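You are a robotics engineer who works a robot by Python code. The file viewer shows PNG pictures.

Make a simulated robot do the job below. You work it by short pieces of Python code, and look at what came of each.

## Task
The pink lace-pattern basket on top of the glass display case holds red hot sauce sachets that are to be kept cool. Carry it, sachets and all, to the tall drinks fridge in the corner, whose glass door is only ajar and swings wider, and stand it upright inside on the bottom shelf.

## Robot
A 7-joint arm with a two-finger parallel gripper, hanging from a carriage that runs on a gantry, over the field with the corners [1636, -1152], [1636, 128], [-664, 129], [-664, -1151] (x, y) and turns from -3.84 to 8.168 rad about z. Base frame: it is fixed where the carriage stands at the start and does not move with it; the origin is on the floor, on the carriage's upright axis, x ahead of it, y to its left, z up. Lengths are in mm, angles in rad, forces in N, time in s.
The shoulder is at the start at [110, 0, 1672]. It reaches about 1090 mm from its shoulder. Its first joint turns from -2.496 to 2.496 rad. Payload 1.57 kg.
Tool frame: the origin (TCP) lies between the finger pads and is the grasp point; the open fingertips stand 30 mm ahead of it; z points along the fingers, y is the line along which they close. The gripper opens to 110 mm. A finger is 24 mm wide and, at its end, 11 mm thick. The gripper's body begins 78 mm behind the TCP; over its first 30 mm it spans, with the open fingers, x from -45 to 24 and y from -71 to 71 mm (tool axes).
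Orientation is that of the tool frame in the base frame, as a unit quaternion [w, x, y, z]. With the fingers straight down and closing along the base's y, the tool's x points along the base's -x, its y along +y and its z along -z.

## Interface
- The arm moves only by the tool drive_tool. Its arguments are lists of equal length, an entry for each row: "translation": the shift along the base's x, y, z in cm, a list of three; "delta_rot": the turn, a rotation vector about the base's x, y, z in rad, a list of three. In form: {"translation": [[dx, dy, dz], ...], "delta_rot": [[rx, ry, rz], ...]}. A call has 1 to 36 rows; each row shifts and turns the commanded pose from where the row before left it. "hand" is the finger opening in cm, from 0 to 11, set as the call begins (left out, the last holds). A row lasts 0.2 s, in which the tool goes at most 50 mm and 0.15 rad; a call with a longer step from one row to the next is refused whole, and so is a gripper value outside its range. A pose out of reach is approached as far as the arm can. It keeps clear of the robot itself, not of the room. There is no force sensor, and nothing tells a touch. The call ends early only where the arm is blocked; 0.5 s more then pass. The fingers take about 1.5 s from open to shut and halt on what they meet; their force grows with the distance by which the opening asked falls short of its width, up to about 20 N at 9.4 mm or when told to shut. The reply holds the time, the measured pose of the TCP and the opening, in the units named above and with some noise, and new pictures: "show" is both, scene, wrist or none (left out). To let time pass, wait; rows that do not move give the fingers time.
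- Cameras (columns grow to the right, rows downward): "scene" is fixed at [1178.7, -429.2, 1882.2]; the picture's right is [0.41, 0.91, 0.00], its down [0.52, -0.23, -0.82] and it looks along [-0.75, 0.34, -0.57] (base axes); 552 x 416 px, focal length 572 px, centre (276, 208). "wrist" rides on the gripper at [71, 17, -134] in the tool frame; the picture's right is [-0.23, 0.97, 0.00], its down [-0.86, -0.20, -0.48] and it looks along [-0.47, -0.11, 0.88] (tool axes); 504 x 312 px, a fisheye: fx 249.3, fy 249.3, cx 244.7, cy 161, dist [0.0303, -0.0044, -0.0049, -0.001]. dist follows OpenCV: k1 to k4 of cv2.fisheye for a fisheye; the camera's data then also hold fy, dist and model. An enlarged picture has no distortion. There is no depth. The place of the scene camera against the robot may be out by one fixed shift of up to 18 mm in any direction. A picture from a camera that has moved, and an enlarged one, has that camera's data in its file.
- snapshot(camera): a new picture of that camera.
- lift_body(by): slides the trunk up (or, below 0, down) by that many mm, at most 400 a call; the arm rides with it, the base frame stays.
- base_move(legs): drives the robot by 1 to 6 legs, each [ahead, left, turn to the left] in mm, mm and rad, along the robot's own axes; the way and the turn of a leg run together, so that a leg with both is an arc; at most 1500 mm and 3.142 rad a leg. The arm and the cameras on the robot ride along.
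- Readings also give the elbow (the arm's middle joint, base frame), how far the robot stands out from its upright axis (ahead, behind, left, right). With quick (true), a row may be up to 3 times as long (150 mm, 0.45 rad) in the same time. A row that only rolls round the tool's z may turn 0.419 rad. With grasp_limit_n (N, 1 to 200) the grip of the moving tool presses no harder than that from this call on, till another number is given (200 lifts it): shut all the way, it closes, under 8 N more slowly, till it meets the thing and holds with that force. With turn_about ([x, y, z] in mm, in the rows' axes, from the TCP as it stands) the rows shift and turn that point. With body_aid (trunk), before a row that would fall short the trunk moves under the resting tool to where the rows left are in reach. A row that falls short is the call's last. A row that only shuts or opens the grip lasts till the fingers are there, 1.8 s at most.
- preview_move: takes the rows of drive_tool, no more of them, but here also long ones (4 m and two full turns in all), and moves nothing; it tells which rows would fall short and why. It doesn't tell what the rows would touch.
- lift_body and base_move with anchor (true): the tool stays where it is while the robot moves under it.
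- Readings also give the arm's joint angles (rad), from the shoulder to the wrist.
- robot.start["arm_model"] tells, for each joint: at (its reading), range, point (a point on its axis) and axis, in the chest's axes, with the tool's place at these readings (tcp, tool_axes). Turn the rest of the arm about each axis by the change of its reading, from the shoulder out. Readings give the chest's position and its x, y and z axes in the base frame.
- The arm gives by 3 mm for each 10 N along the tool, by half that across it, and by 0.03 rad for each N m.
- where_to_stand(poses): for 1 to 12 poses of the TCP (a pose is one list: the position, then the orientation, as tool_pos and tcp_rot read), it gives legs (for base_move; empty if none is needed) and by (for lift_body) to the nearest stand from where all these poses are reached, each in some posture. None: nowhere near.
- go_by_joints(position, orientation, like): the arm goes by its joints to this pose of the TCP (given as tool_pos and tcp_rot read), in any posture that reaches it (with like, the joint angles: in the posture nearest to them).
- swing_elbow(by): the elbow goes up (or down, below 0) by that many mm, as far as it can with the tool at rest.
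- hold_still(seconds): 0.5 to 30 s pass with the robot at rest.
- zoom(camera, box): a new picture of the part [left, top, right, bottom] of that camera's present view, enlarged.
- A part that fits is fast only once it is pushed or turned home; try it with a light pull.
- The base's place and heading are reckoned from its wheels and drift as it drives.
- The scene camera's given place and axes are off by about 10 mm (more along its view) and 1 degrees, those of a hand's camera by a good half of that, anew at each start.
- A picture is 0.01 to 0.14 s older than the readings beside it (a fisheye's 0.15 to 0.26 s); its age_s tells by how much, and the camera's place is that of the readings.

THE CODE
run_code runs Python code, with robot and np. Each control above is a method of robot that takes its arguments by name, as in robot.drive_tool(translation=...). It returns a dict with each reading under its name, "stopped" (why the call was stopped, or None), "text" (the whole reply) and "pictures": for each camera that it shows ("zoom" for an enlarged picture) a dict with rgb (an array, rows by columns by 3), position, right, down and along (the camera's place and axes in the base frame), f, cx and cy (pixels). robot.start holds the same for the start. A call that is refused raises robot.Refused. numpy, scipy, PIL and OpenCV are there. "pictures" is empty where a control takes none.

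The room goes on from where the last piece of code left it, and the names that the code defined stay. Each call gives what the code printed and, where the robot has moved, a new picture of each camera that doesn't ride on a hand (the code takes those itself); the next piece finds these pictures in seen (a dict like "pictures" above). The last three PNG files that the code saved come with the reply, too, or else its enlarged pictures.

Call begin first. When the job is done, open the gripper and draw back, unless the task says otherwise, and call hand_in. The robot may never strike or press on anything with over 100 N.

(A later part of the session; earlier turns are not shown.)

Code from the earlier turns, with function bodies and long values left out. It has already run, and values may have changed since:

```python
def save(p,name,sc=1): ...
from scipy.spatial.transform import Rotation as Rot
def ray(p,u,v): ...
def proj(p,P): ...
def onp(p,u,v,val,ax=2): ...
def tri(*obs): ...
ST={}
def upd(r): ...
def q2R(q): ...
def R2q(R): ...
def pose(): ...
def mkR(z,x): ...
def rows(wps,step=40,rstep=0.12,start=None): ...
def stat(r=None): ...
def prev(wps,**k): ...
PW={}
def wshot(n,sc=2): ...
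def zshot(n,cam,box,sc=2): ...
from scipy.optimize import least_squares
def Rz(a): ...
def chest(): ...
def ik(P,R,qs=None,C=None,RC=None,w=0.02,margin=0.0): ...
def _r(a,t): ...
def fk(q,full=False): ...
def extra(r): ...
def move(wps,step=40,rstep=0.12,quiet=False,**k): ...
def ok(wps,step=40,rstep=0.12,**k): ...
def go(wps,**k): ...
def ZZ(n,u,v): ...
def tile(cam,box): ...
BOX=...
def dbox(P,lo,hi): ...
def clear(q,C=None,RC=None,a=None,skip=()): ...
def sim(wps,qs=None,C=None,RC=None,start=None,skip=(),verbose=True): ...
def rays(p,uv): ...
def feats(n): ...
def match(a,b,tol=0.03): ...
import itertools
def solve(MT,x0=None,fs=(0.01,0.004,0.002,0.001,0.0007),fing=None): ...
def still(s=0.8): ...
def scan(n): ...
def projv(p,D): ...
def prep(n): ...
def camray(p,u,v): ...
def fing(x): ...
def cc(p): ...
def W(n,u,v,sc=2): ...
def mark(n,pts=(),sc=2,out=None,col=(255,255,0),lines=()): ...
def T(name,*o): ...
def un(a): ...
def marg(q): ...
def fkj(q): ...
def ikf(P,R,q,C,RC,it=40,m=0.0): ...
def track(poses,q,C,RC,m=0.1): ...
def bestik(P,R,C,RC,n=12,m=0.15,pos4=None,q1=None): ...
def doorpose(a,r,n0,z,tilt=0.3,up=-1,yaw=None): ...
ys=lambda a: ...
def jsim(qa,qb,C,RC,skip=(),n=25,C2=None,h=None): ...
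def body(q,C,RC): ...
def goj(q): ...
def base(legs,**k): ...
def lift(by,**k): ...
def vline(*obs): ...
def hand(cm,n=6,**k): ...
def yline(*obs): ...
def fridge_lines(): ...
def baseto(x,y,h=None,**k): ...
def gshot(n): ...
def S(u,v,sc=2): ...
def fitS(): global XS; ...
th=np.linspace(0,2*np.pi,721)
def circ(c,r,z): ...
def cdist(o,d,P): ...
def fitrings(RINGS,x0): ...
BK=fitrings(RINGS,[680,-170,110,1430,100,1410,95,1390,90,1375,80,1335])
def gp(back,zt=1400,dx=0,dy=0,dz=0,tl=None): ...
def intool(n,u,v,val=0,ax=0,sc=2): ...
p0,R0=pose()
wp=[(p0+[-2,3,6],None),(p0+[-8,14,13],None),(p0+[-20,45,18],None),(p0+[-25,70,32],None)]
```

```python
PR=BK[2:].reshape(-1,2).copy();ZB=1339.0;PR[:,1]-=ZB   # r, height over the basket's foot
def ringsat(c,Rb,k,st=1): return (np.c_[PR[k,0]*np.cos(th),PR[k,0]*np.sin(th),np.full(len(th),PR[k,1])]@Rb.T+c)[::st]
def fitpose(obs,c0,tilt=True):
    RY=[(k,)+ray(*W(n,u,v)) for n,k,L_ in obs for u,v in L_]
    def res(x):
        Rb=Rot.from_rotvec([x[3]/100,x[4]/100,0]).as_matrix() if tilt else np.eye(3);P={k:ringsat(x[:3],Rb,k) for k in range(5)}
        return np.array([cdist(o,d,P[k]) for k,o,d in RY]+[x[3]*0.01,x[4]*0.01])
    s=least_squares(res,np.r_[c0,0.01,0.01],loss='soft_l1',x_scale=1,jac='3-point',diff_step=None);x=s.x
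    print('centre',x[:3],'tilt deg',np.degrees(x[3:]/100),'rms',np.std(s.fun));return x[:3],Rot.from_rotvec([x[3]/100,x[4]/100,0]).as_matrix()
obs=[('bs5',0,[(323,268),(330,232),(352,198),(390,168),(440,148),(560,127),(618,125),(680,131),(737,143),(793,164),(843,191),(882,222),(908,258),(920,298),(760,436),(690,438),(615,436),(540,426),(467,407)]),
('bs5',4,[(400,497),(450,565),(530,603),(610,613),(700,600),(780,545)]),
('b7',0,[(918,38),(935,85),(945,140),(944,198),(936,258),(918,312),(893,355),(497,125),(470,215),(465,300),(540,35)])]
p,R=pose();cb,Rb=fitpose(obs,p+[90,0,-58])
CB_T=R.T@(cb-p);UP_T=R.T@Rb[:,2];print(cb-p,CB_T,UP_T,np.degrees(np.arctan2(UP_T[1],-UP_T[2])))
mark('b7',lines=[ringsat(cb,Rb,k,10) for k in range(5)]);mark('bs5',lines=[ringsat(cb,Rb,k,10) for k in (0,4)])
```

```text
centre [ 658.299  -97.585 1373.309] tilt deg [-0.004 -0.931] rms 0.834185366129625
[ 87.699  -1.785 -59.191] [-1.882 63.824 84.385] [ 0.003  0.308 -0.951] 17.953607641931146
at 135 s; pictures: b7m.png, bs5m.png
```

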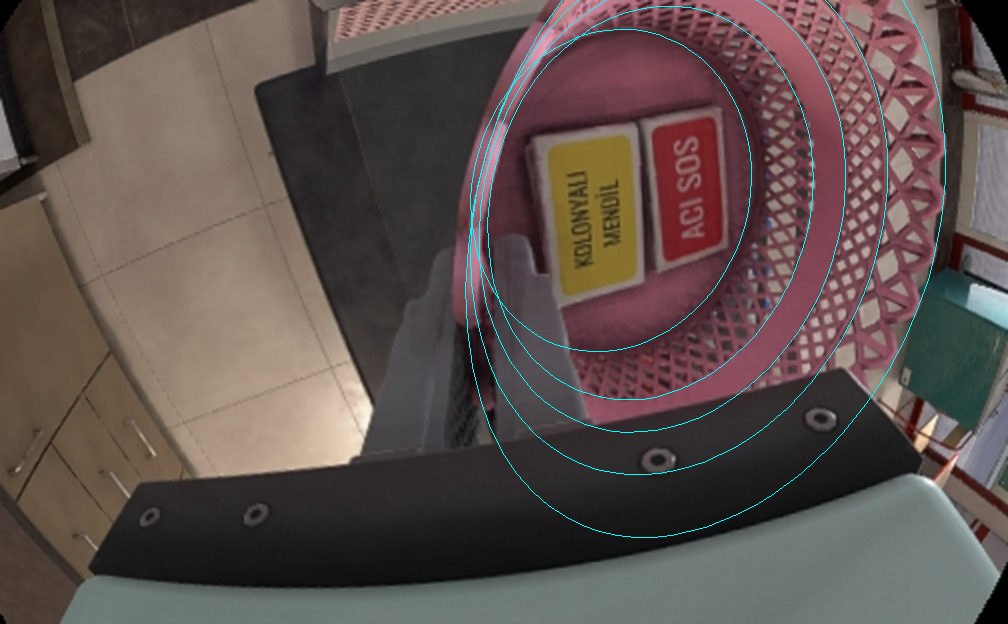

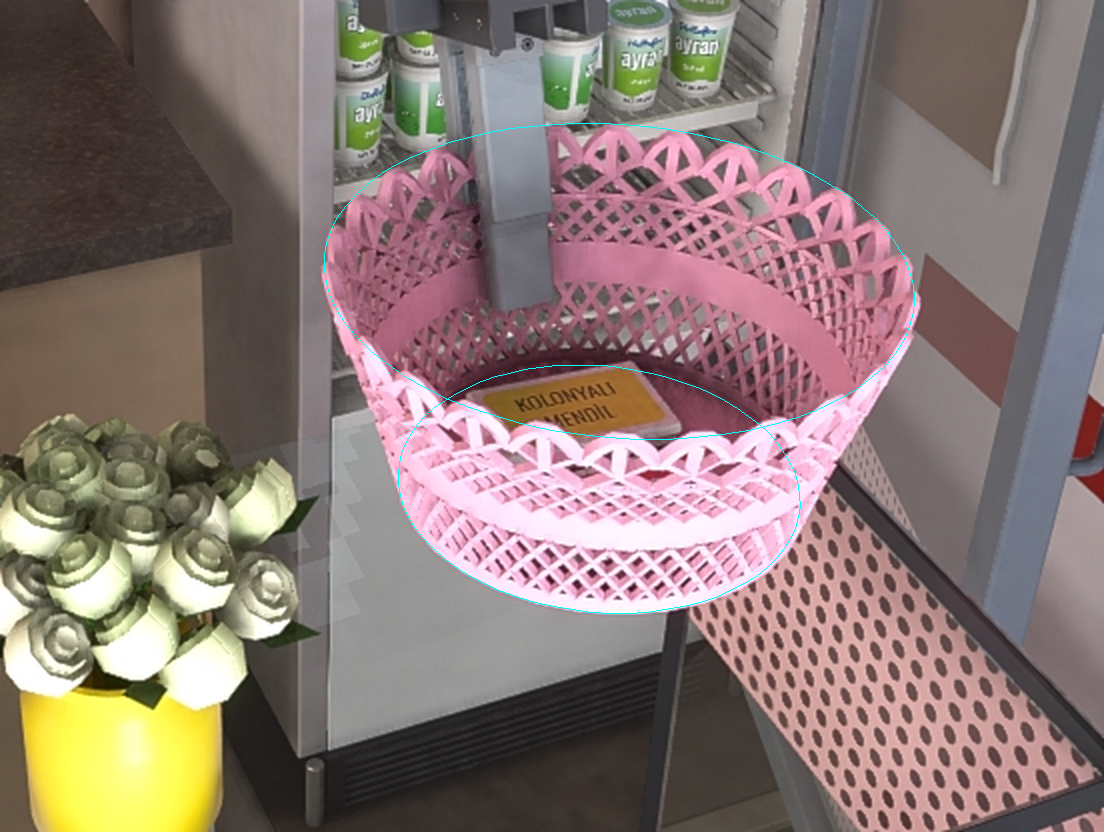

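```python
TLP=np.radians(17)
def Rcarry(yaw,tl=None):
    tl=TLP if tl is None else tl
    return Rz(yaw)@mkR([np.sin(tl),0,-np.cos(tl)],[0,1,0])
RP=Rcarry(np.pi);YP=430
def Rpush(dn): return mkR([-np.cos(dn),0,-np.sin(dn)],[0,0,1])
place=[(np.array([x,YP,z*1.]),RP) for x,z in((-130,680),(-250,675),(-372,670),(-372,655))]
place+=[(place[-1][0]-RP[:,2]*85,RP),(np.array([-250,YP,745.]),RP)]
Rm=Rot.from_rotvec(Rot.from_matrix(Rpush(0.4)@RP.T).as_rotvec()/2).as_matrix()@RP
push=[(np.array([-250,YP,700.]),Rm),(np.array([-300,YP,642.]),Rpush(0.4)),(np.array([-380,YP,642.]),Rpush(0.4)),(np.array([-470,YP,642.]),Rpush(0.4))]
BOX['fridge']=([-1000,195,0],[-388,235,2100]);BOX['shelves']=([-1000,195,804],[-412,780,2100]);BOX['fbase']=([-1000,195,0],[-390,780,571]);BOX['shelf1']=([-1000,195,0],[-423,780,596])
BOX['counter']=([-1000,-2000,0],[-275,130,915]);BOX['case']=([470,-2000,0],[1100,30,1340])
FING=False
res=[]
for sx,sy in itertools.product((50,150,250,350),(0,100,200)):
  for cz in (1200,1280,1360,1440):
    h=2.3;RC=Rz(h);C=np.array([sx,sy,cz*1.])-RC[:,0]*110
    q,e=ikf(*place[0],[0,0.1,0,0.2,0,-0.3,1.5],C,RC,m=0.1)
    Q,E=track(place+push,q,C,RC)
    if E<3: print(sx,sy,cz,C.round(),round(min(marg(x) for x in Q),2),'minq4',Q[:,3].min().round(2),min((min(clear(x,C,RC).items(),key=lambda t:t[1]) for x in Q),key=lambda t:t[1]),Q[3],Q[-1])
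```

```text
50 0 1200 [ 123.  -82. 1200.] 0.1 minq4 0.2 ('shelves', 6.0894342189983135) [-0.237  0.205  0.286  0.321  0.7   -0.573  0.856] [ 0.056  0.186  0.1    0.197  1.402 -0.334  1.57 ]
50 100 1200 [ 123.   18. 1200.] 0.12 minq4 0.33 ('shelves', 6.092686457742424) [-0.363  0.119  0.393  0.417  0.932 -0.574  1.202] [ 0.043  0.081  0.041  0.326  1.17  -0.319  1.845]
50 100 1280 [ 123.   18. 1280.] 0.1 minq4 0.2 ('shelves', 6.085765635931878) [-0.181  0.117  0.13   0.387  0.44  -0.555  0.944] [ 0.396  0.112 -0.146  0.202  1.053 -0.312  1.363]
50 200 1280 [ 123.  118. 1280.] 0.1 minq4 0.3 ('shelves', 6.097675688366117) [-0.521  0.041  0.355  0.44   0.79  -0.515  1.383] [ 0.074  0.028 -0.079  0.303  1.111 -0.272  1.567]
50 200 1360 [ 123.  118. 1360.] 0.1 minq4 0.03 ('shelves', 6.081983781089271) [-0.197  0.056 -0.03   0.387  0.118 -0.492  0.932] [ 0.863  0.094 -0.295  0.034  1.045 -0.239  0.709]
150 0 1200 [ 223.  -82. 1200.] 0.1 minq4 -0.03 ('shelves', 6.0774569820036675) [-0.316  0.309  0.187  0.191  0.435 -0.504  0.785] [ 0.008  0.345  0.028 -0.029  1.647 -0.274  1.038]
150 100 1200 [ 223.   18. 1200.] 0.1 minq4 0.22 ('shelves', 6.093852705584361) [-0.474  0.208  0.261  0.322  0.597 -0.561  1.089] [-0.049  0.168 -0.015  0.224  1.145 -0.258  1.741]
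150 100 1280 [ 223.   18. 1280.] 0.1 minq4 -0.01 ('shelves', 6.085701451447271) [-0.227  0.213  0.031  0.269  0.227 -0.493  0.932] [-0.04   0.277 -0.016 -0.01   1.839 -0.24   0.83 ]
150 200 1280 [ 223.  118. 1280.] 0.12 minq4 0.17 ('shelves', 6.0862475035880195) [-0.438  0.144  0.082  0.357  0.276 -0.53   1.163] [ 0.146  0.126 -0.19   0.17   1.12  -0.201  1.346]
250 200 1200 [ 323.  118. 1200.] 0.12 minq4 0.16 ('shelves', 6.10629495535062) [-0.776  0.261  0.265  0.244  0.482 -0.512  1.221] [-0.292  0.212 -0.041  0.164  1.158 -0.156  1.752]
at 135 s; pictures: none, as the robot has not moved
```

```python
HOLD=True
_body=body
def body(q,C,RC):
    P,r=_body(q,C,RC)
    if HOLD:
        p,R=fk(q);p=RC@p+C;R=RC@R;c=p+R@CB_T;up=R@UP_T;ex=R[:,0];ey=np.cross(up,ex)
        a=np.arange(12)*np.pi/6
        B=np.vstack([c+up*h+rr*(np.outer(np.cos(a),ex)+np.outer(np.sin(a),ey)) for rr,h in((74,0),(101,95))])
        P=np.vstack([P,B]);r=np.r_[r,np.zeros(len(B))]
    return P,r
C,RC=chest();sh=C+RC[:,0]*110
def polar(r,a,z): return (np.array([sh[0]+r*np.cos(np.radians(a)),sh[1]+r*np.sin(np.radians(a)),z]),Rcarry(np.radians(a)))
w1=[polar(748,12,1430),polar(745,22,1425),polar(740,34,1420)]
w2=[polar(700,36,1340),polar(620,38,1230),polar(520,38,1150),polar(450,38,1110)]
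q,_,_=sim(w1);sim(w1+w2);print(ok(w1+w2))
```

```text
sim: maxerr 0 q [-1.022  0.521  0.3    0.14   0.055 -0.61   1.426] {'wall': 365, 'counter': 616, 'case': 25, 'fridge': 308, 'shelves': 327, 'fbase': 1008, 'shelf1': 995, 'door': 285}
sim: maxerr 0 q [-0.882  0.018  0.628  0.527  1.126 -0.519  2.298] {'wall': 365, 'counter': 450, 'case': 25, 'fridge': 267, 'shelves': 285, 'fbase': 738, 'shelf1': 748, 'door': 231}
True
at 135 s; pictures: scene
```

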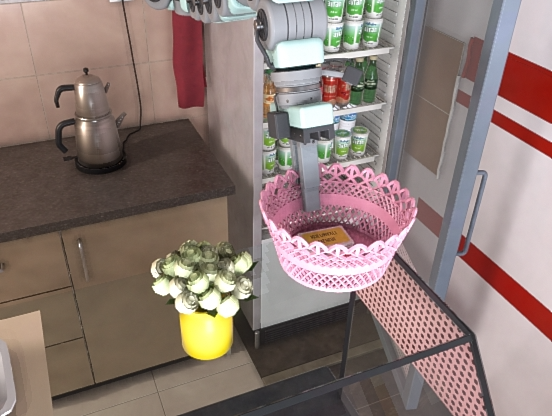

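```python
go(w1,step=20,rstep=0.03);still(0.5);wshot('c0');
```

```text
>> ["joints allow a turn about the tool's z of: [1.571, -4.712]"]
t 139.7 pos [ 434.6  257.6 1421.1] z [ 0.243  0.16  -0.957] x [-0.563  0.826 -0.005] open 7.4 
  q [-1.054, 0.559, 0.312, 0.105, -0.016, -0.593, 1.395] elb [174.4, 125.3, 1629.1] base [-286.9, -162.5, 0.002] chest [-290.3, -157.3, 1639.4] stopped None
  err [0.  0.5 1.1] [-0.005 -0.002  0.005]
at 140 s; pictures: scene, c0.png
```

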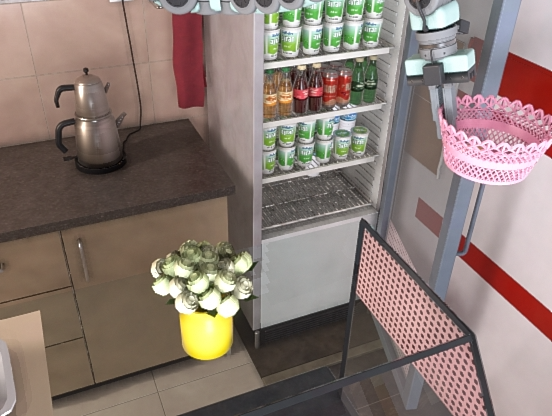

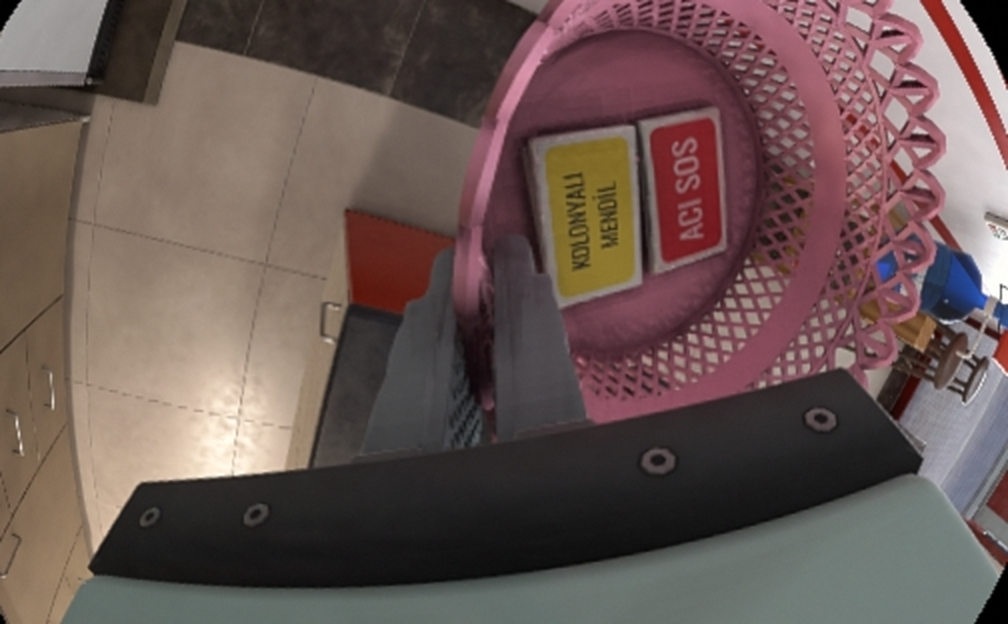

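```python
C,RC=chest()
for r_,z_ in((700,1320),(630,1200),(540,1110),(460,1060)):
    print(r_,z_,ikf(*polar(r_,38,z_),[-0.663,0.2,0,0.3,0,-0.5,1.57],C,RC))
w2=[polar(705,36,1320),polar(640,38,1200)]
sim(w2);go(w2,step=25,rstep=0.04);
```

```text
700 1320 (array([-0.914,  0.376,  0.229,  0.297,  0.258, -0.681,  1.591]), 0.0033299658083043833)
630 1200 (array([-0.756,  0.237,  0.128,  0.407,  0.23 , -0.681,  1.667]), 0.050579112050566664)
540 1110 (array([-0.656,  0.114,  0.001,  0.489,  0.002, -0.667,  1.57 ]), 0.003140439511332289)
460 1060 (array([-0.655,  0.021,  0.001,  0.543,  0.002, -0.646,  1.57 ]), 0.00329672717801224)
sim: maxerr 0.1 q [-1.408  0.225  0.628  0.249  0.895 -0.56   1.712] {'wall': 362, 'counter': 477, 'case': 170, 'fridge': 249, 'shelves': 266, 'fbase': 872, 'shelf1': 860, 'door': 231}
  >> ["joints allow a turn about the tool's z of: [1.222, -4.712]"]
t 142.8 pos [ 325.8  237.3 1199.3] z [ 0.233  0.181 -0.955] x [-0.616  0.787 -0.001] open 7.4 
  q [-1.344, 0.222, 0.588, 0.265, 0.859, -0.56, 1.733] elb [120.6, 29.3, 1426.7] base [-286.9, -162.5, 0.002] chest [-288.5, -158.0, 1650.3] stopped None
  err [ 0.4 -0.  -0.7] [ 0.001 -0.003  0.001]
at 143 s; pictures: scene
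```

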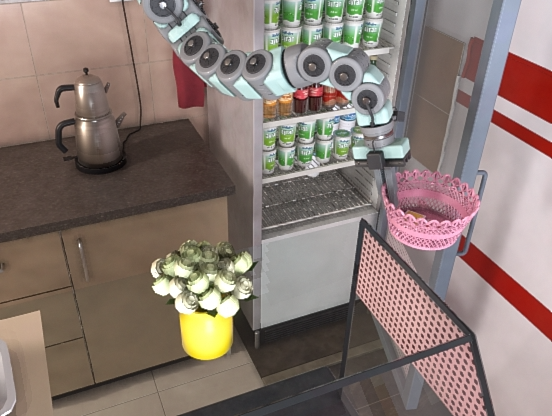

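```python
w3=[polar(560,38,1090),polar(470,38,1030)]
sim(w3);go(w3,step=25,rstep=0.04)
C,RC=chest();q,e=ikf(*pose(),[-0.663,0.0,0,0.5,0,-0.6,1.57],C,RC);print(q,(RC@fk(q,True)[2][9]+C),ST['elbow'])
```

```text
sim: maxerr 0 q [-1.17  -0.016  0.605  0.426  1.026 -0.445  2.23 ] {'wall': 393, 'counter': 425, 'case': 150, 'fridge': 310, 'shelves': 325, 'fbase': 701, 'shelf1': 715, 'door': 232}
  >> ["joints allow a turn about the tool's z of: [2.094, -5.236]"]
t 145.4 pos [ 191.6  134.4 1030.3] z [ 0.232  0.182 -0.956] x [-0.615  0.788  0.001] open 7.4 
  q [-1.002, 0.01, 0.485, 0.463, 0.833, -0.501, 2.138] elb [48.9, -119.9, 1295.7] base [-286.9, -162.5, 0.002] chest [-289.2, -158.1, 1644.1] stopped None
  err [0.1 1.7 0.3] [ 0.002 -0.001 -0.001]
[-0.662  0.027 -0.001  0.503 -0.002 -0.597  1.575] [ -38.497  -46.414 1236.452] [48.9, -119.9, 1295.7]
at 145 s; pictures: scene
```

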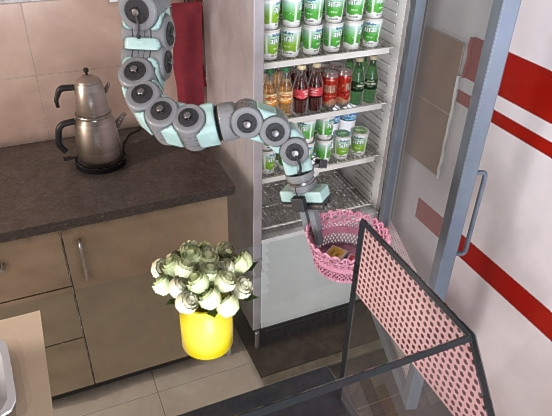

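```python
r=upd(robot.swing_elbow(by=-50));extra(r);stat()
C,RC=chest();q=np.array(ST['joint angles']);p,R=pose();off=(p-C)[:2];print(off)
TP=[(150,190),(100,230),(40,270),(-30,310),(-90,350)];HS=[0.34,0.68,1.02,1.36,1.7]
BP=[(np.array(t)-(Rz(h)[:2,:2]@off),h) for t,h in zip(TP,HS)]
c0,h0=C,0.0
for b,h in BP:
    c1=np.r_[b,C[2]];print(b.round(),h,jsim(q,q,c0,Rz(h0),C2=c1,h=h-h0)[0]);c0,h0=c1,h
```

```text
t 146.8 pos [ 189.6  134.3 1028.4] z [ 0.228  0.183 -0.956] x [-0.616  0.788  0.004] open 7.4 
  q [-0.785, 0.026, 0.22, 0.492, 0.398, -0.572, 1.857] elb [5.0, -90.9, 1252.2] base [-287.0, -162.5, 0.002] chest [-289.5, -157.4, 1648.1] stopped None
[479.1 291.7]
[-204. -245.] 0.34 {'wall': 407, 'counter': 354, 'case': 161, 'fridge': 352, 'shelves': 365, 'fbase': 656, 'shelf1': 668, 'door': 184}
[ -89. -298.] 0.68 {'wall': 356, 'counter': 373, 'case': 253, 'fridge': 394, 'shelves': 418, 'fbase': 598, 'shelf1': 607, 'door': 135}
[  38. -291.] 1.02 {'wall': 310, 'counter': 318, 'case': 266, 'fridge': 341, 'shelves': 348, 'fbase': 534, 'shelf1': 539, 'door': 118}
[ 155. -220.] 1.36 {'wall': 276, 'counter': 270, 'case': 211, 'fridge': 261, 'shelves': 248, 'fbase': 474, 'shelf1': 472, 'door': 111}
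[261. -88.] 1.7 {'wall': 253, 'counter': 248, 'case': 161, 'fridge': 201, 'shelves': 166, 'fbase': 434, 'shelf1': 426, 'door': 115}
at 147 s; pictures: scene
```

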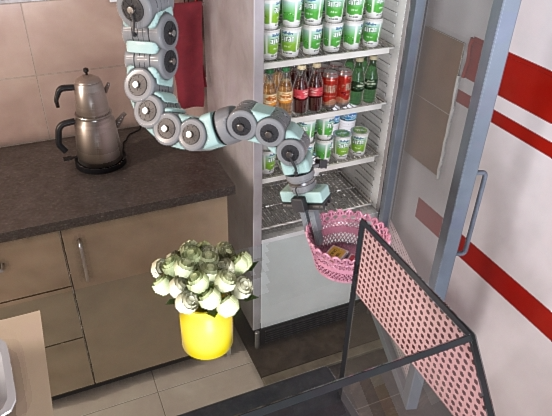

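```python
def baseto(x,y,h=None,**k):
    C,RC=chest();bh=ST['robot x, y, heading'][2];dh=0 if h is None else h-bh
    d=Rz(-bh)@np.array([x-C[0],y-C[1],0])
    return base([[d[0],d[1],dh]],**k)
b,h=BP[0];baseto(*b,h);still(0.5);stat()
wshot('c1');
```

```text
t 148.4 pos [ 166.7  203.9 1030.4] z [ 0.159  0.246 -0.956] x [-0.84   0.543 -0.   ] open 7.1 
  q [-0.791, 0.024, 0.222, 0.492, 0.396, -0.572, 1.861] elb [64.9, -68.5, 1251.6] base [-189.4, -226.6, 0.344] chest [-191.6, -229.7, 1647.9] stopped None
t 148.9 pos [ 166.8  204.  1030.4] z [ 0.159  0.246 -0.956] x [-0.84   0.543 -0.   ] open 7.1 
  q [-0.791, 0.024, 0.222, 0.492, 0.396, -0.572, 1.861] elb [64.9, -68.5, 1251.6] base [-189.1, -226.8, 0.345] chest [-191.4, -229.8, 1647.9] stopped None
at 149 s; pictures: scene, c1.png
```

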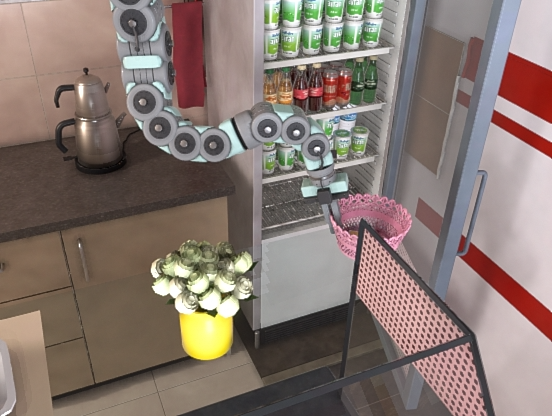

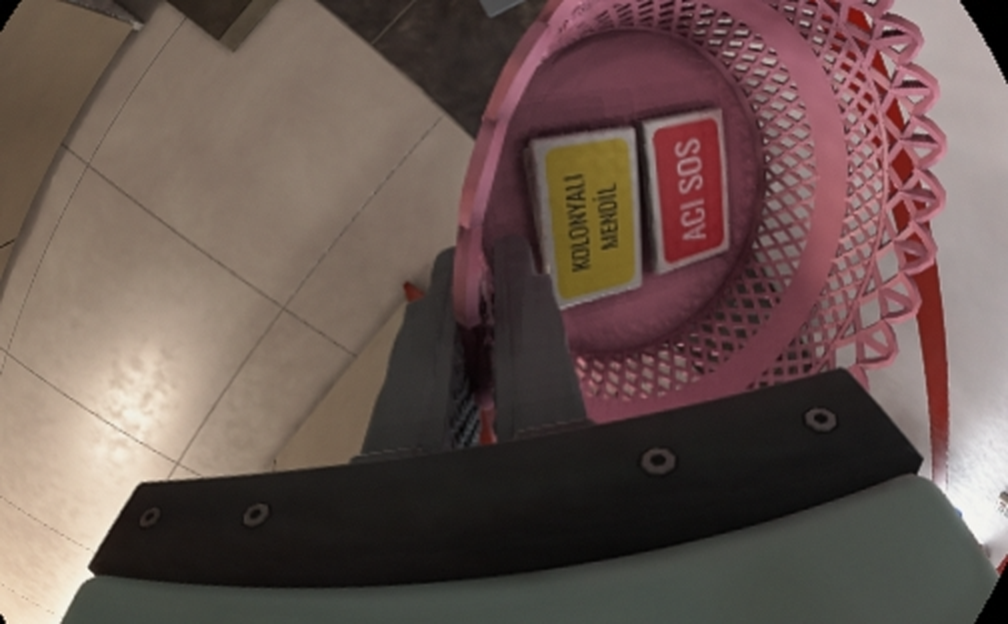

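```python
def baseto(x,y,h=None,**k):
    C,RC=chest();bh=ST['robot x, y, heading'][2];dh=0 if h is None else h-bh
    d=Rz(-bh-dh/2)@np.array([x-C[0],y-C[1],0])/np.sinc(dh/2/np.pi)
    return base([[d[0],d[1],dh]],**k)
for b,h in BP[1:]:
    r=baseto(*b,h)
    if r['stopped'] or ST['opening']<4: break
still(0.5);wshot('c2');
```

```text
t 150.5 pos [ 108.6  229.3 1030. ] z [ 0.073  0.284 -0.956] x [-0.97   0.243 -0.002] open 7.1 
  q [-0.791, 0.024, 0.222, 0.492, 0.396, -0.572, 1.861] elb [97.1, -62.7, 1252.7] base [-89.3, -293.6, 0.672] chest [-91.4, -296.2, 1648.3] stopped None
t 152.1 pos [  48.2  273.2 1029.7] z [-0.026  0.292 -0.956] x [-0.995 -0.097 -0.002] open 7.1 
  q [-0.791, 0.024, 0.222, 0.492, 0.396, -0.572, 1.861] elb [137.7, -8.1, 1250.8] base [34.8, -290.1, 1.013] chest [36.8, -289.1, 1647.5] stopped None
t 153.7 pos [ -29.4  311.4 1030.1] z [-0.126  0.263 -0.956] x [-0.899 -0.437 -0.002] open 7.1 
  q [-0.791, 0.024, 0.222, 0.492, 0.396, -0.572, 1.861] elb [150.7, 78.8, 1248.9] base [156.3, -221.8, 1.362] chest [155.7, -219.9, 1648.1] stopped None
t 155.3 pos [ -90.7  352.1 1030.8] z [-0.209  0.209 -0.955] x [-0.706 -0.708 -0.001] open 7.1 
  q [-0.791, 0.024, 0.222, 0.492, 0.396, -0.572, 1.861] elb [156.1, 194.0, 1251.1] base [258.9, -91.0, 1.695] chest [258.3, -89.1, 1647.1] stopped None
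at 156 s; pictures: scene, c2.png
```

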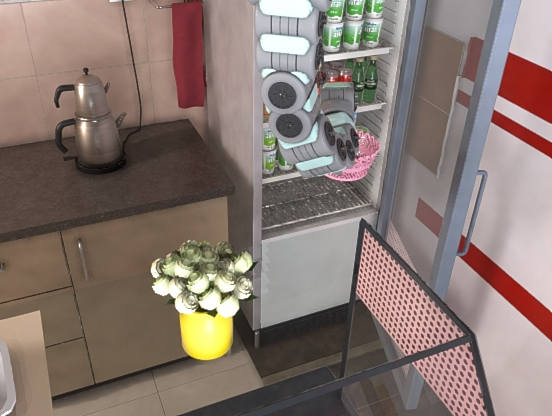

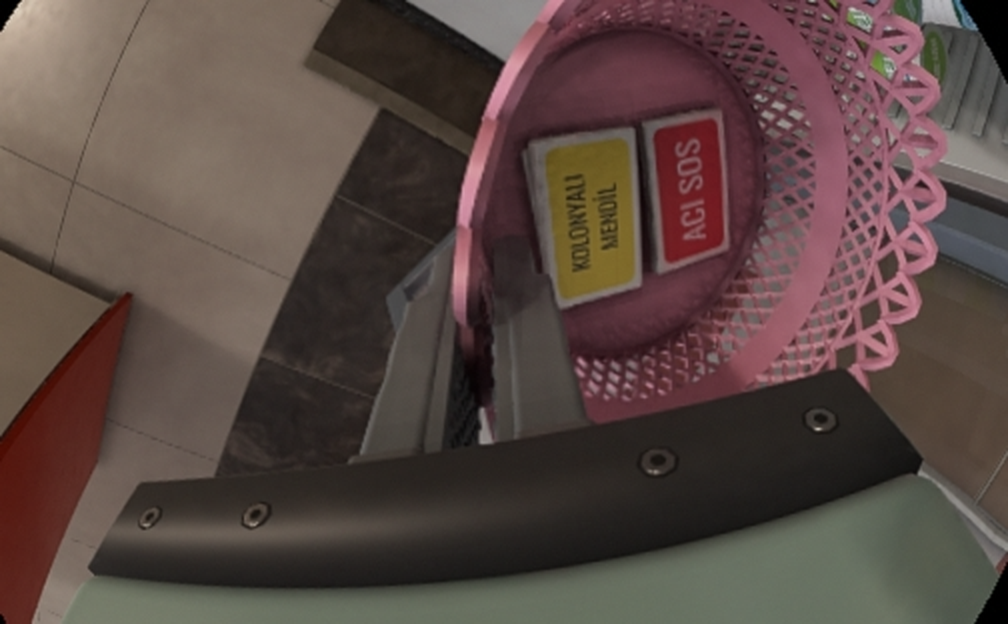

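```python
HOLD=False
out=[]
for bx,by,cz in itertools.product((100,140,180),(-40,0,40,80),(1180,1220,1260,1300)):
    RC=Rz(1.695);C=np.array([bx,by,cz*1.])
    q,e=ikf(*place[0],[-0.79,0.024,0.222,0.492,0.396,-0.572,1.86],C,RC)
    Q,E=track(place+push,q,C,RC,m=0)
    if E<3: out.append((round(min(marg(x) for x in Q),2),bx,by,cz,Q[:,3].min().round(2),Q[3],Q[-1]))
for o in sorted(out,key=lambda o:-o[0])[:14]:print(o)
```

```text
(0.22, 100, -40, 1300, np.float64(0.0), array([-0.95 ,  0.175,  0.211,  0.28 ,  0.549, -0.482,  0.893]), array([-0.441,  0.255, -0.042,  0.001,  1.686, -0.272,  0.836]))
(0.21, 140, 0, 1300, np.float64(0.01), array([-1.043,  0.182,  0.195,  0.274,  0.496, -0.474,  0.987]), array([-0.541,  0.25 , -0.054,  0.006,  1.772, -0.241,  0.814]))
(0.21, 180, 40, 1300, np.float64(-0.03), array([-1.134,  0.197,  0.179,  0.256,  0.437, -0.461,  1.067]), array([-0.83 ,  0.276,  0.022, -0.034,  2.091, -0.237,  0.668]))
(0.19, 100, 0, 1300, np.float64(0.11), array([-0.991,  0.14 ,  0.216,  0.325,  0.557, -0.497,  1.009]), array([-0.256,  0.168, -0.152,  0.107,  1.269, -0.257,  1.121]))
(0.18, 140, 40, 1300, np.float64(0.09), array([-1.093,  0.15 ,  0.2  ,  0.314,  0.499, -0.489,  1.099]), array([-0.342,  0.175, -0.172,  0.09 ,  1.359, -0.216,  1.056]))
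(0.18, 180, 80, 1300, np.float64(0.06), array([-1.193,  0.169,  0.184,  0.293,  0.437, -0.476,  1.175]), array([-0.526,  0.199, -0.15 ,  0.063,  1.629, -0.18 ,  0.908]))
(0.16, 100, 40, 1300, np.float64(0.17), array([-1.034,  0.11 ,  0.217,  0.362,  0.552, -0.508,  1.117]), array([-0.257,  0.113, -0.181,  0.169,  1.101, -0.261,  1.25 ]))
(0.16, 140, 80, 1300, np.float64(0.15), array([-1.147,  0.124,  0.202,  0.347,  0.491, -0.499,  1.205]), array([-0.341,  0.123, -0.205,  0.146,  1.164, -0.214,  1.198]))
(0.14, 100, 80, 1300, np.float64(0.21), array([-1.085,  0.085,  0.217,  0.393,  0.538, -0.516,  1.222]), array([-0.28 ,  0.07 , -0.204,  0.211,  1.   , -0.262,  1.314]))
(0.13, 140, -40, 1260, np.float64(0.07), array([-0.991,  0.21 ,  0.208,  0.271,  0.517, -0.504,  0.933]), array([-0.381,  0.236, -0.109,  0.066,  1.401, -0.244,  1.142]))
(0.13, 180, 0, 1260, np.float64(0.05), array([-1.079,  0.221,  0.193,  0.259,  0.463, -0.493,  1.014]), array([-0.496,  0.243, -0.111,  0.054,  1.51 , -0.21 ,  1.089]))
(0.1, 100, -40, 1260, np.float64(0.15), array([-0.937,  0.17 ,  0.231,  0.322,  0.588, -0.528,  0.956]), array([-0.29 ,  0.173, -0.123,  0.151,  1.162, -0.284,  1.347]))
(0.1, 140, 0, 1260, np.float64(0.15), array([-1.034,  0.176,  0.217,  0.317,  0.535, -0.521,  1.047]), array([-0.353,  0.171, -0.154,  0.146,  1.146, -0.246,  1.355]))
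(0.09, 180, 40, 1260, np.float64(0.12), array([-1.132,  0.189,  0.201,  0.301,  0.475, -0.51 ,  1.123]), array([-0.444,  0.183, -0.17 ,  0.125,  1.216, -0.202,  1.309]))
at 156 s; pictures: none, as the robot has not moved
```

```python
HOLD=True
C,RC=chest();q=np.array(ST['joint angles']);C1=np.array([C[0],C[1],1305.])
print(jsim(q,q,C,RC,C2=C1)[0])
lift(1305-C[2])
wp=[([-20,335,688],Rcarry(np.radians(160))),([35,335,685],RP)]
q2,_,_=sim(wp);C,RC=chest();print(jsim(q2,q2,C,RC,C2=np.array([100,0,C[2]]))[0]);print(ok(wp))
```

```text
{'wall': 259, 'counter': 192, 'case': 162, 'fridge': 198, 'shelves': 164, 'fbase': 178, 'shelf1': 205, 'door': 127}
t 160.6 pos [-91.1 352.  687.8] z [-0.208  0.207 -0.956] x [-0.705 -0.71  -0.   ] open 7.1 
  q [-0.792, 0.024, 0.222, 0.49, 0.396, -0.569, 1.859] elb [156.0, 191.6, 909.7] base [259.3, -90.7, 1.695] chest [258.1, -88.0, 1307.4] stopped None
sim: maxerr 0 q [-0.366 -0.019  0.344  0.524  0.936 -0.562  0.886] {'wall': 266, 'counter': 194, 'case': 101, 'fridge': 203, 'shelves': 192, 'fbase': 186, 'shelf1': 213, 'door': 134}
{'wall': 244, 'counter': 188, 'case': 101, 'fridge': 163, 'shelves': 133, 'fbase': 119, 'shelf1': 143, 'door': 137}
True
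at 161 s; pictures: scene
```

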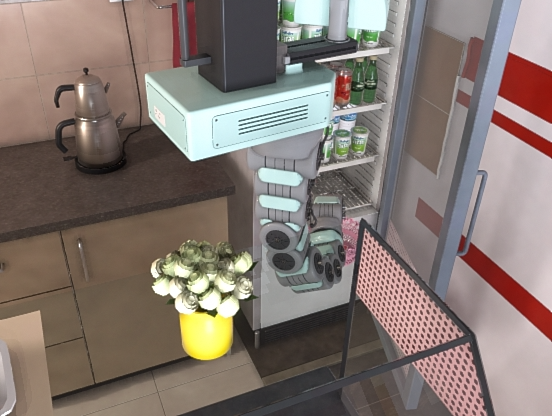

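```python
go(wp,step=20,rstep=0.06);baseto(100,0);scan('e0');mark('e0',lines=[[[x,y,z] for y in np.linspace(235,720,20)] for x,z in((-423,594),(-412,804),(-412,824),(-390,571))])
```

```text
>> ["joints allow a turn about the tool's z of: [3.316, -4.014]"]
t 164.3 pos [ 36.3 334.3 684.5] z [-0.291  0.001 -0.957] x [-0.007 -1.     0.001] open 7.1 
  q [-0.405, -0.019, 0.403, 0.518, 1.031, -0.539, 0.944] elb [293.5, 207.8, 933.2] base [259.3, -90.7, 1.695] chest [259.6, -90.2, 1304.4] stopped None
  err [ 1.3 -0.7 -0.5] [-0.001 -0.002 -0.007]
t 166.1 pos [-121.6  425.2  684.1] z [-0.292 -0.001 -0.956] x [-0.004 -1.     0.002] open 7.1 
  q [-0.41, -0.017, 0.403, 0.517, 1.031, -0.541, 0.935] elb [135.7, 297.8, 931.5] base [98.7, -2.4, 1.702] chest [99.0, -0.1, 1304.4] stopped None
at 167 s; pictures: scene, e0.png, e0m.png
```

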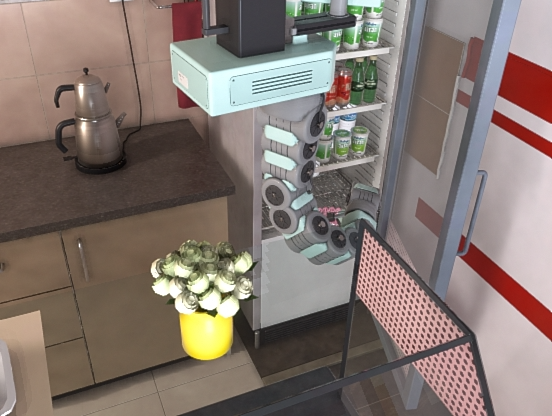

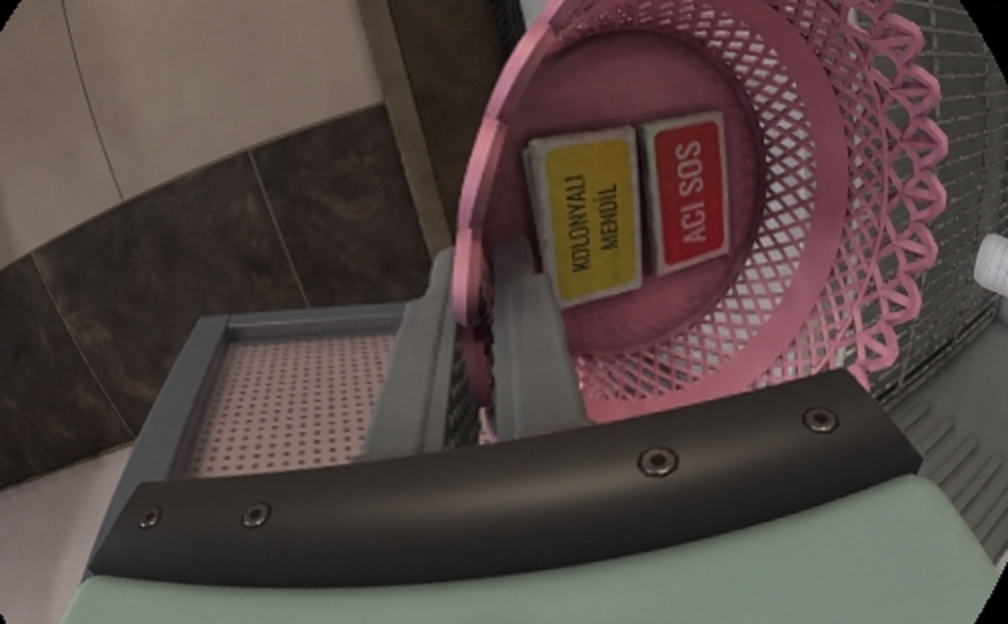

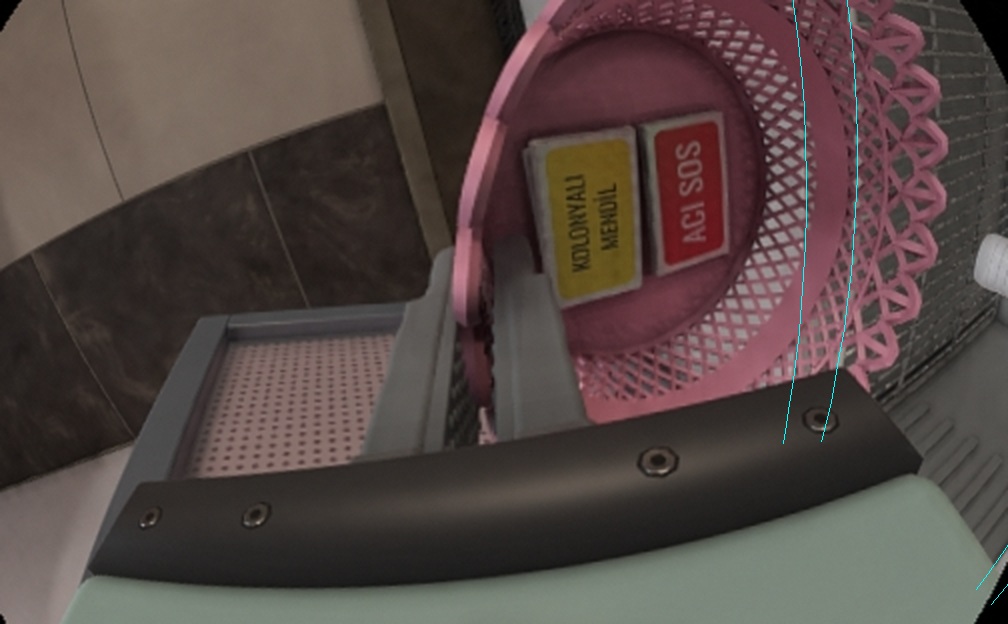

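```python
print('bottle',onp(*W('e0',976,265),596))
for n,uvs in (('e0',[(250,152),(383,101),(35,252),(100,448),(20,483)]),('w0',[(345,0),(415,246),(583,212)]),('u1',[(738,147),(567,318),(668,62)]),('c2',[(381,108),(305,65)])):
    print(n,[onp(*W(n,*uv),0)[:2].round().tolist() for uv in uvs])
FL=[[[x,y,z] for y in np.linspace(235,720,30)] for x,z in((-423,594),(-412,804),(-412,824),(-390,571))]
zshot('ez','wrist',[360,0,504,200],2);mark('ez',lines=FL,pts=[[-712,602,595]])
```

```text
bottle [-717.074  618.909  596.   ]
e0 [[51.0, 374.0], [-170.0, 365.0], [490.0, 373.0], [591.0, 770.0], [878.0, 783.0]]
w0 [[-101.0, 373.0], [495.0, 373.0], [499.0, 781.0]]
u1 [[-166.0, 367.0], [281.0, 357.0], [-178.0, 171.0]]
c2 [[-171.0, 368.0], [-177.0, 172.0]]
at 167 s; pictures: ez.png, ezm.png
```

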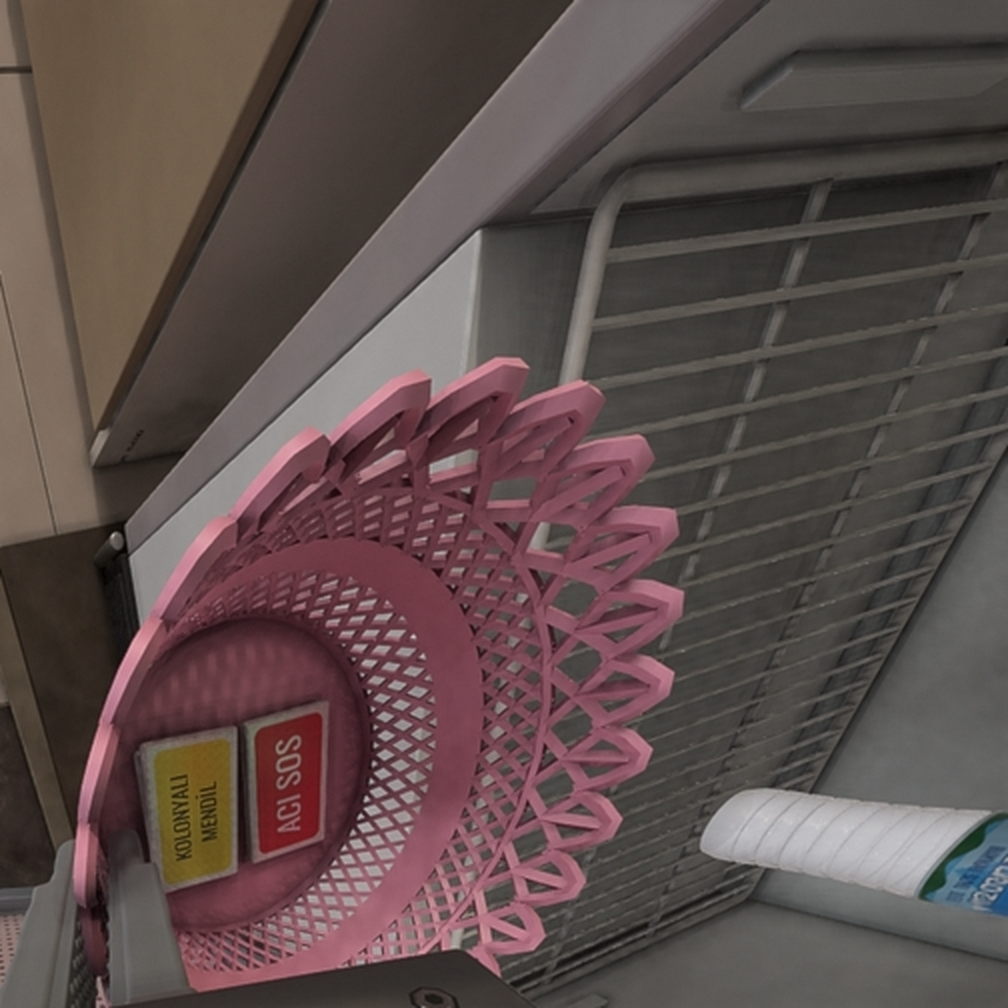

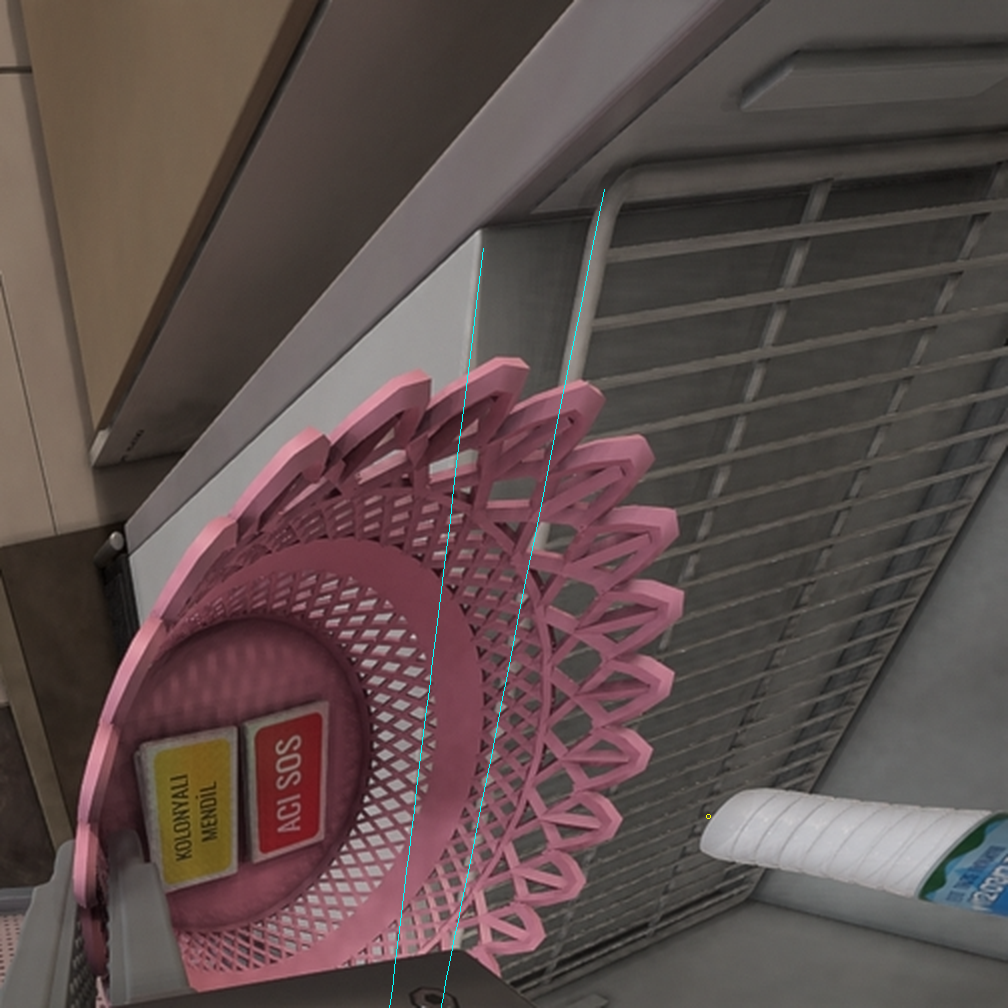

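```python
print([intool('e0',*uv,val=-78,ax=2).round(1) for uv in((843,368),(142,484))],[intool('e0',*uv,val=20,ax=0).round(1) for uv in((921,460),(915,475),(1005,590))])
YP=425
wp=[([-200,YP,678],RP),([-320,YP,674],RP)]
sim(wp);go(wp,step=15);still(0.5);wshot('e1');zshot('ez','wrist',[360,0,504,312],2);mark('ez',lines=FL);zshot('es','scene',[250,130,410,280],2);
```

```text
[array([ 19.5,  56.3, -78. ]), array([ 19.6, -54.3, -78. ])] [array([ 20. ,  55.6, -97.3]), array([ 20. ,  53.5, -98.9]), array([  20. ,   54.8, -116.1])]
sim: maxerr 0 q [-0.942  0.087  0.29   0.391  0.721 -0.522  1.082] {'wall': 241, 'counter': 196, 'case': 295, 'fridge': 91, 'shelves': 46, 'fbase': 40, 'shelf1': 15, 'door': 146}
  >> ["joints allow a turn about the tool's z of: [2.618, -4.189]"]
t 170.9 pos [-319.   424.4  673.6] z [-0.292 -0.001 -0.956] x [-0.004 -1.     0.002] open 7.1 
  q [-0.915, 0.089, 0.267, 0.394, 0.684, -0.529, 1.07] elb [-48.4, 320.8, 924.1] base [99.4, -2.0, 1.697] chest [98.6, 0.1, 1304.9] stopped None
  err [ 1.  -0.6 -0.4] [-0.002 -0.    -0.004]
at 171 s; pictures: scene, ez.png, ezm.png, es.png
```

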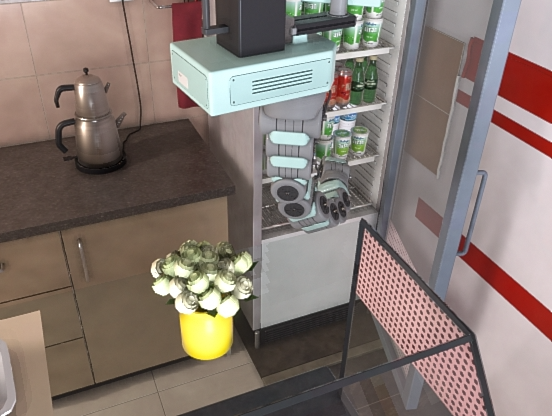

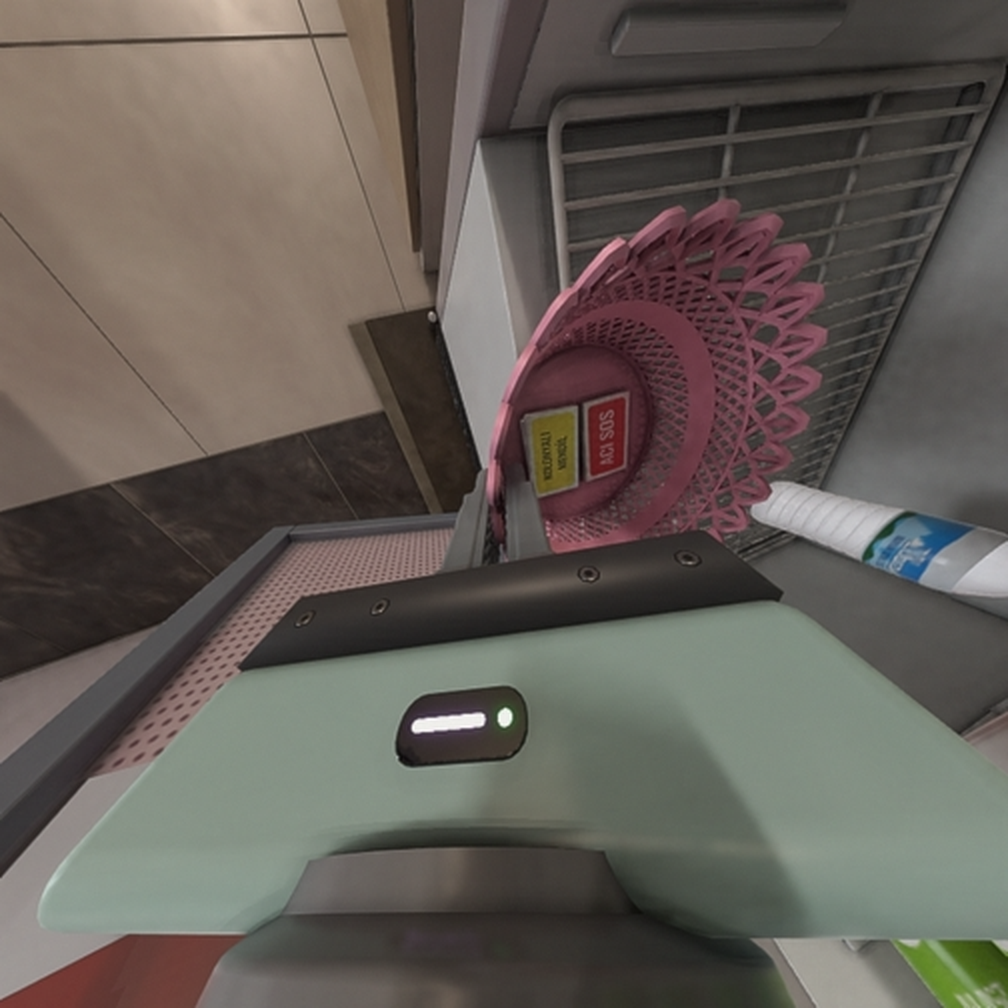

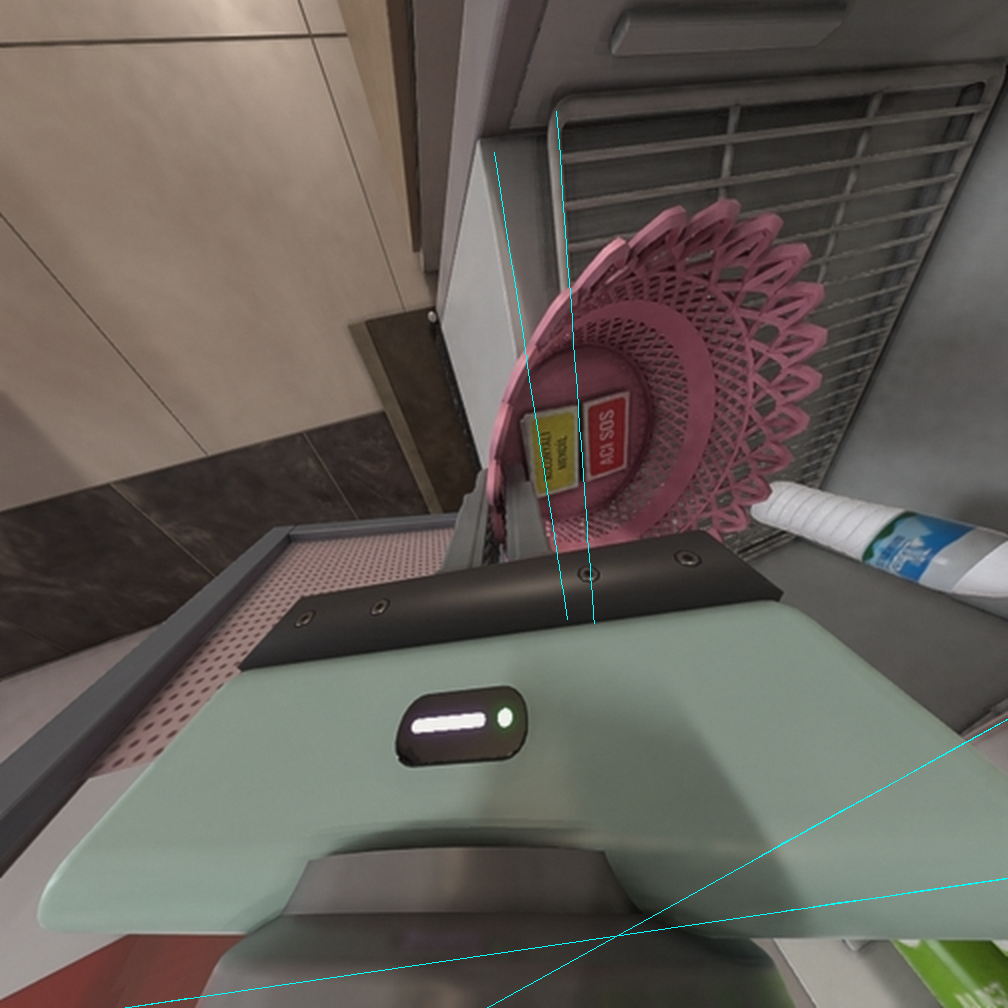

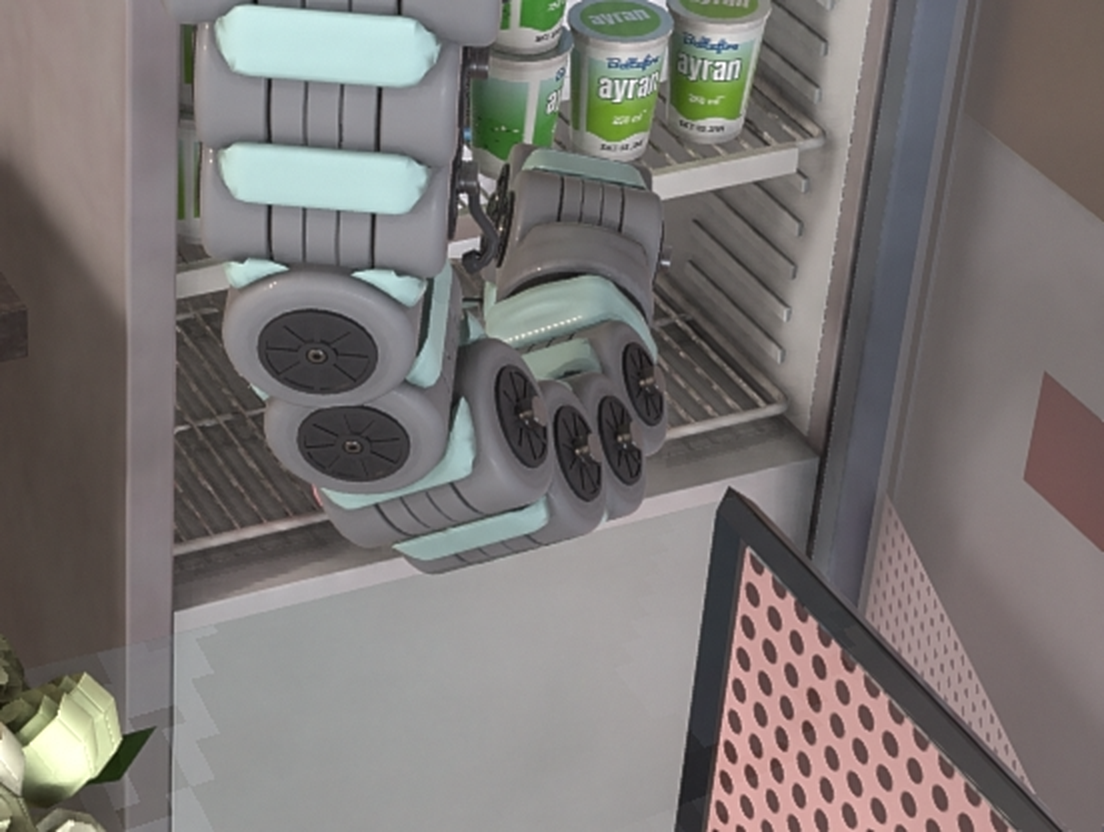

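```python
PW['ez1']=PW['ez']
zshot('ea','wrist',[230,0,400,60],1.6)
go([([-376,YP,669],RP)],step=8);still(0.6);wshot('e2');zshot('ez','wrist',[360,0,504,312],2);
```

```text
>> ["joints allow a turn about the tool's z of: [2.269, -4.014]"]
t 173.4 pos [-375.3  426.4  668.5] z [-0.295  0.001 -0.955] x [ 0.005 -1.    -0.002] open 7.5 
  q [-1.014, 0.136, 0.241, 0.335, 0.602, -0.504, 1.035] elb [-104.8, 321.6, 932.2] base [99.4, -2.0, 1.697] chest [98.6, 0.1, 1304.9] stopped None
  err [ 0.7  1.4 -0.5] [0.002 0.003 0.005]
at 174 s; pictures: scene, ea.png, e2.png, ez.png
```

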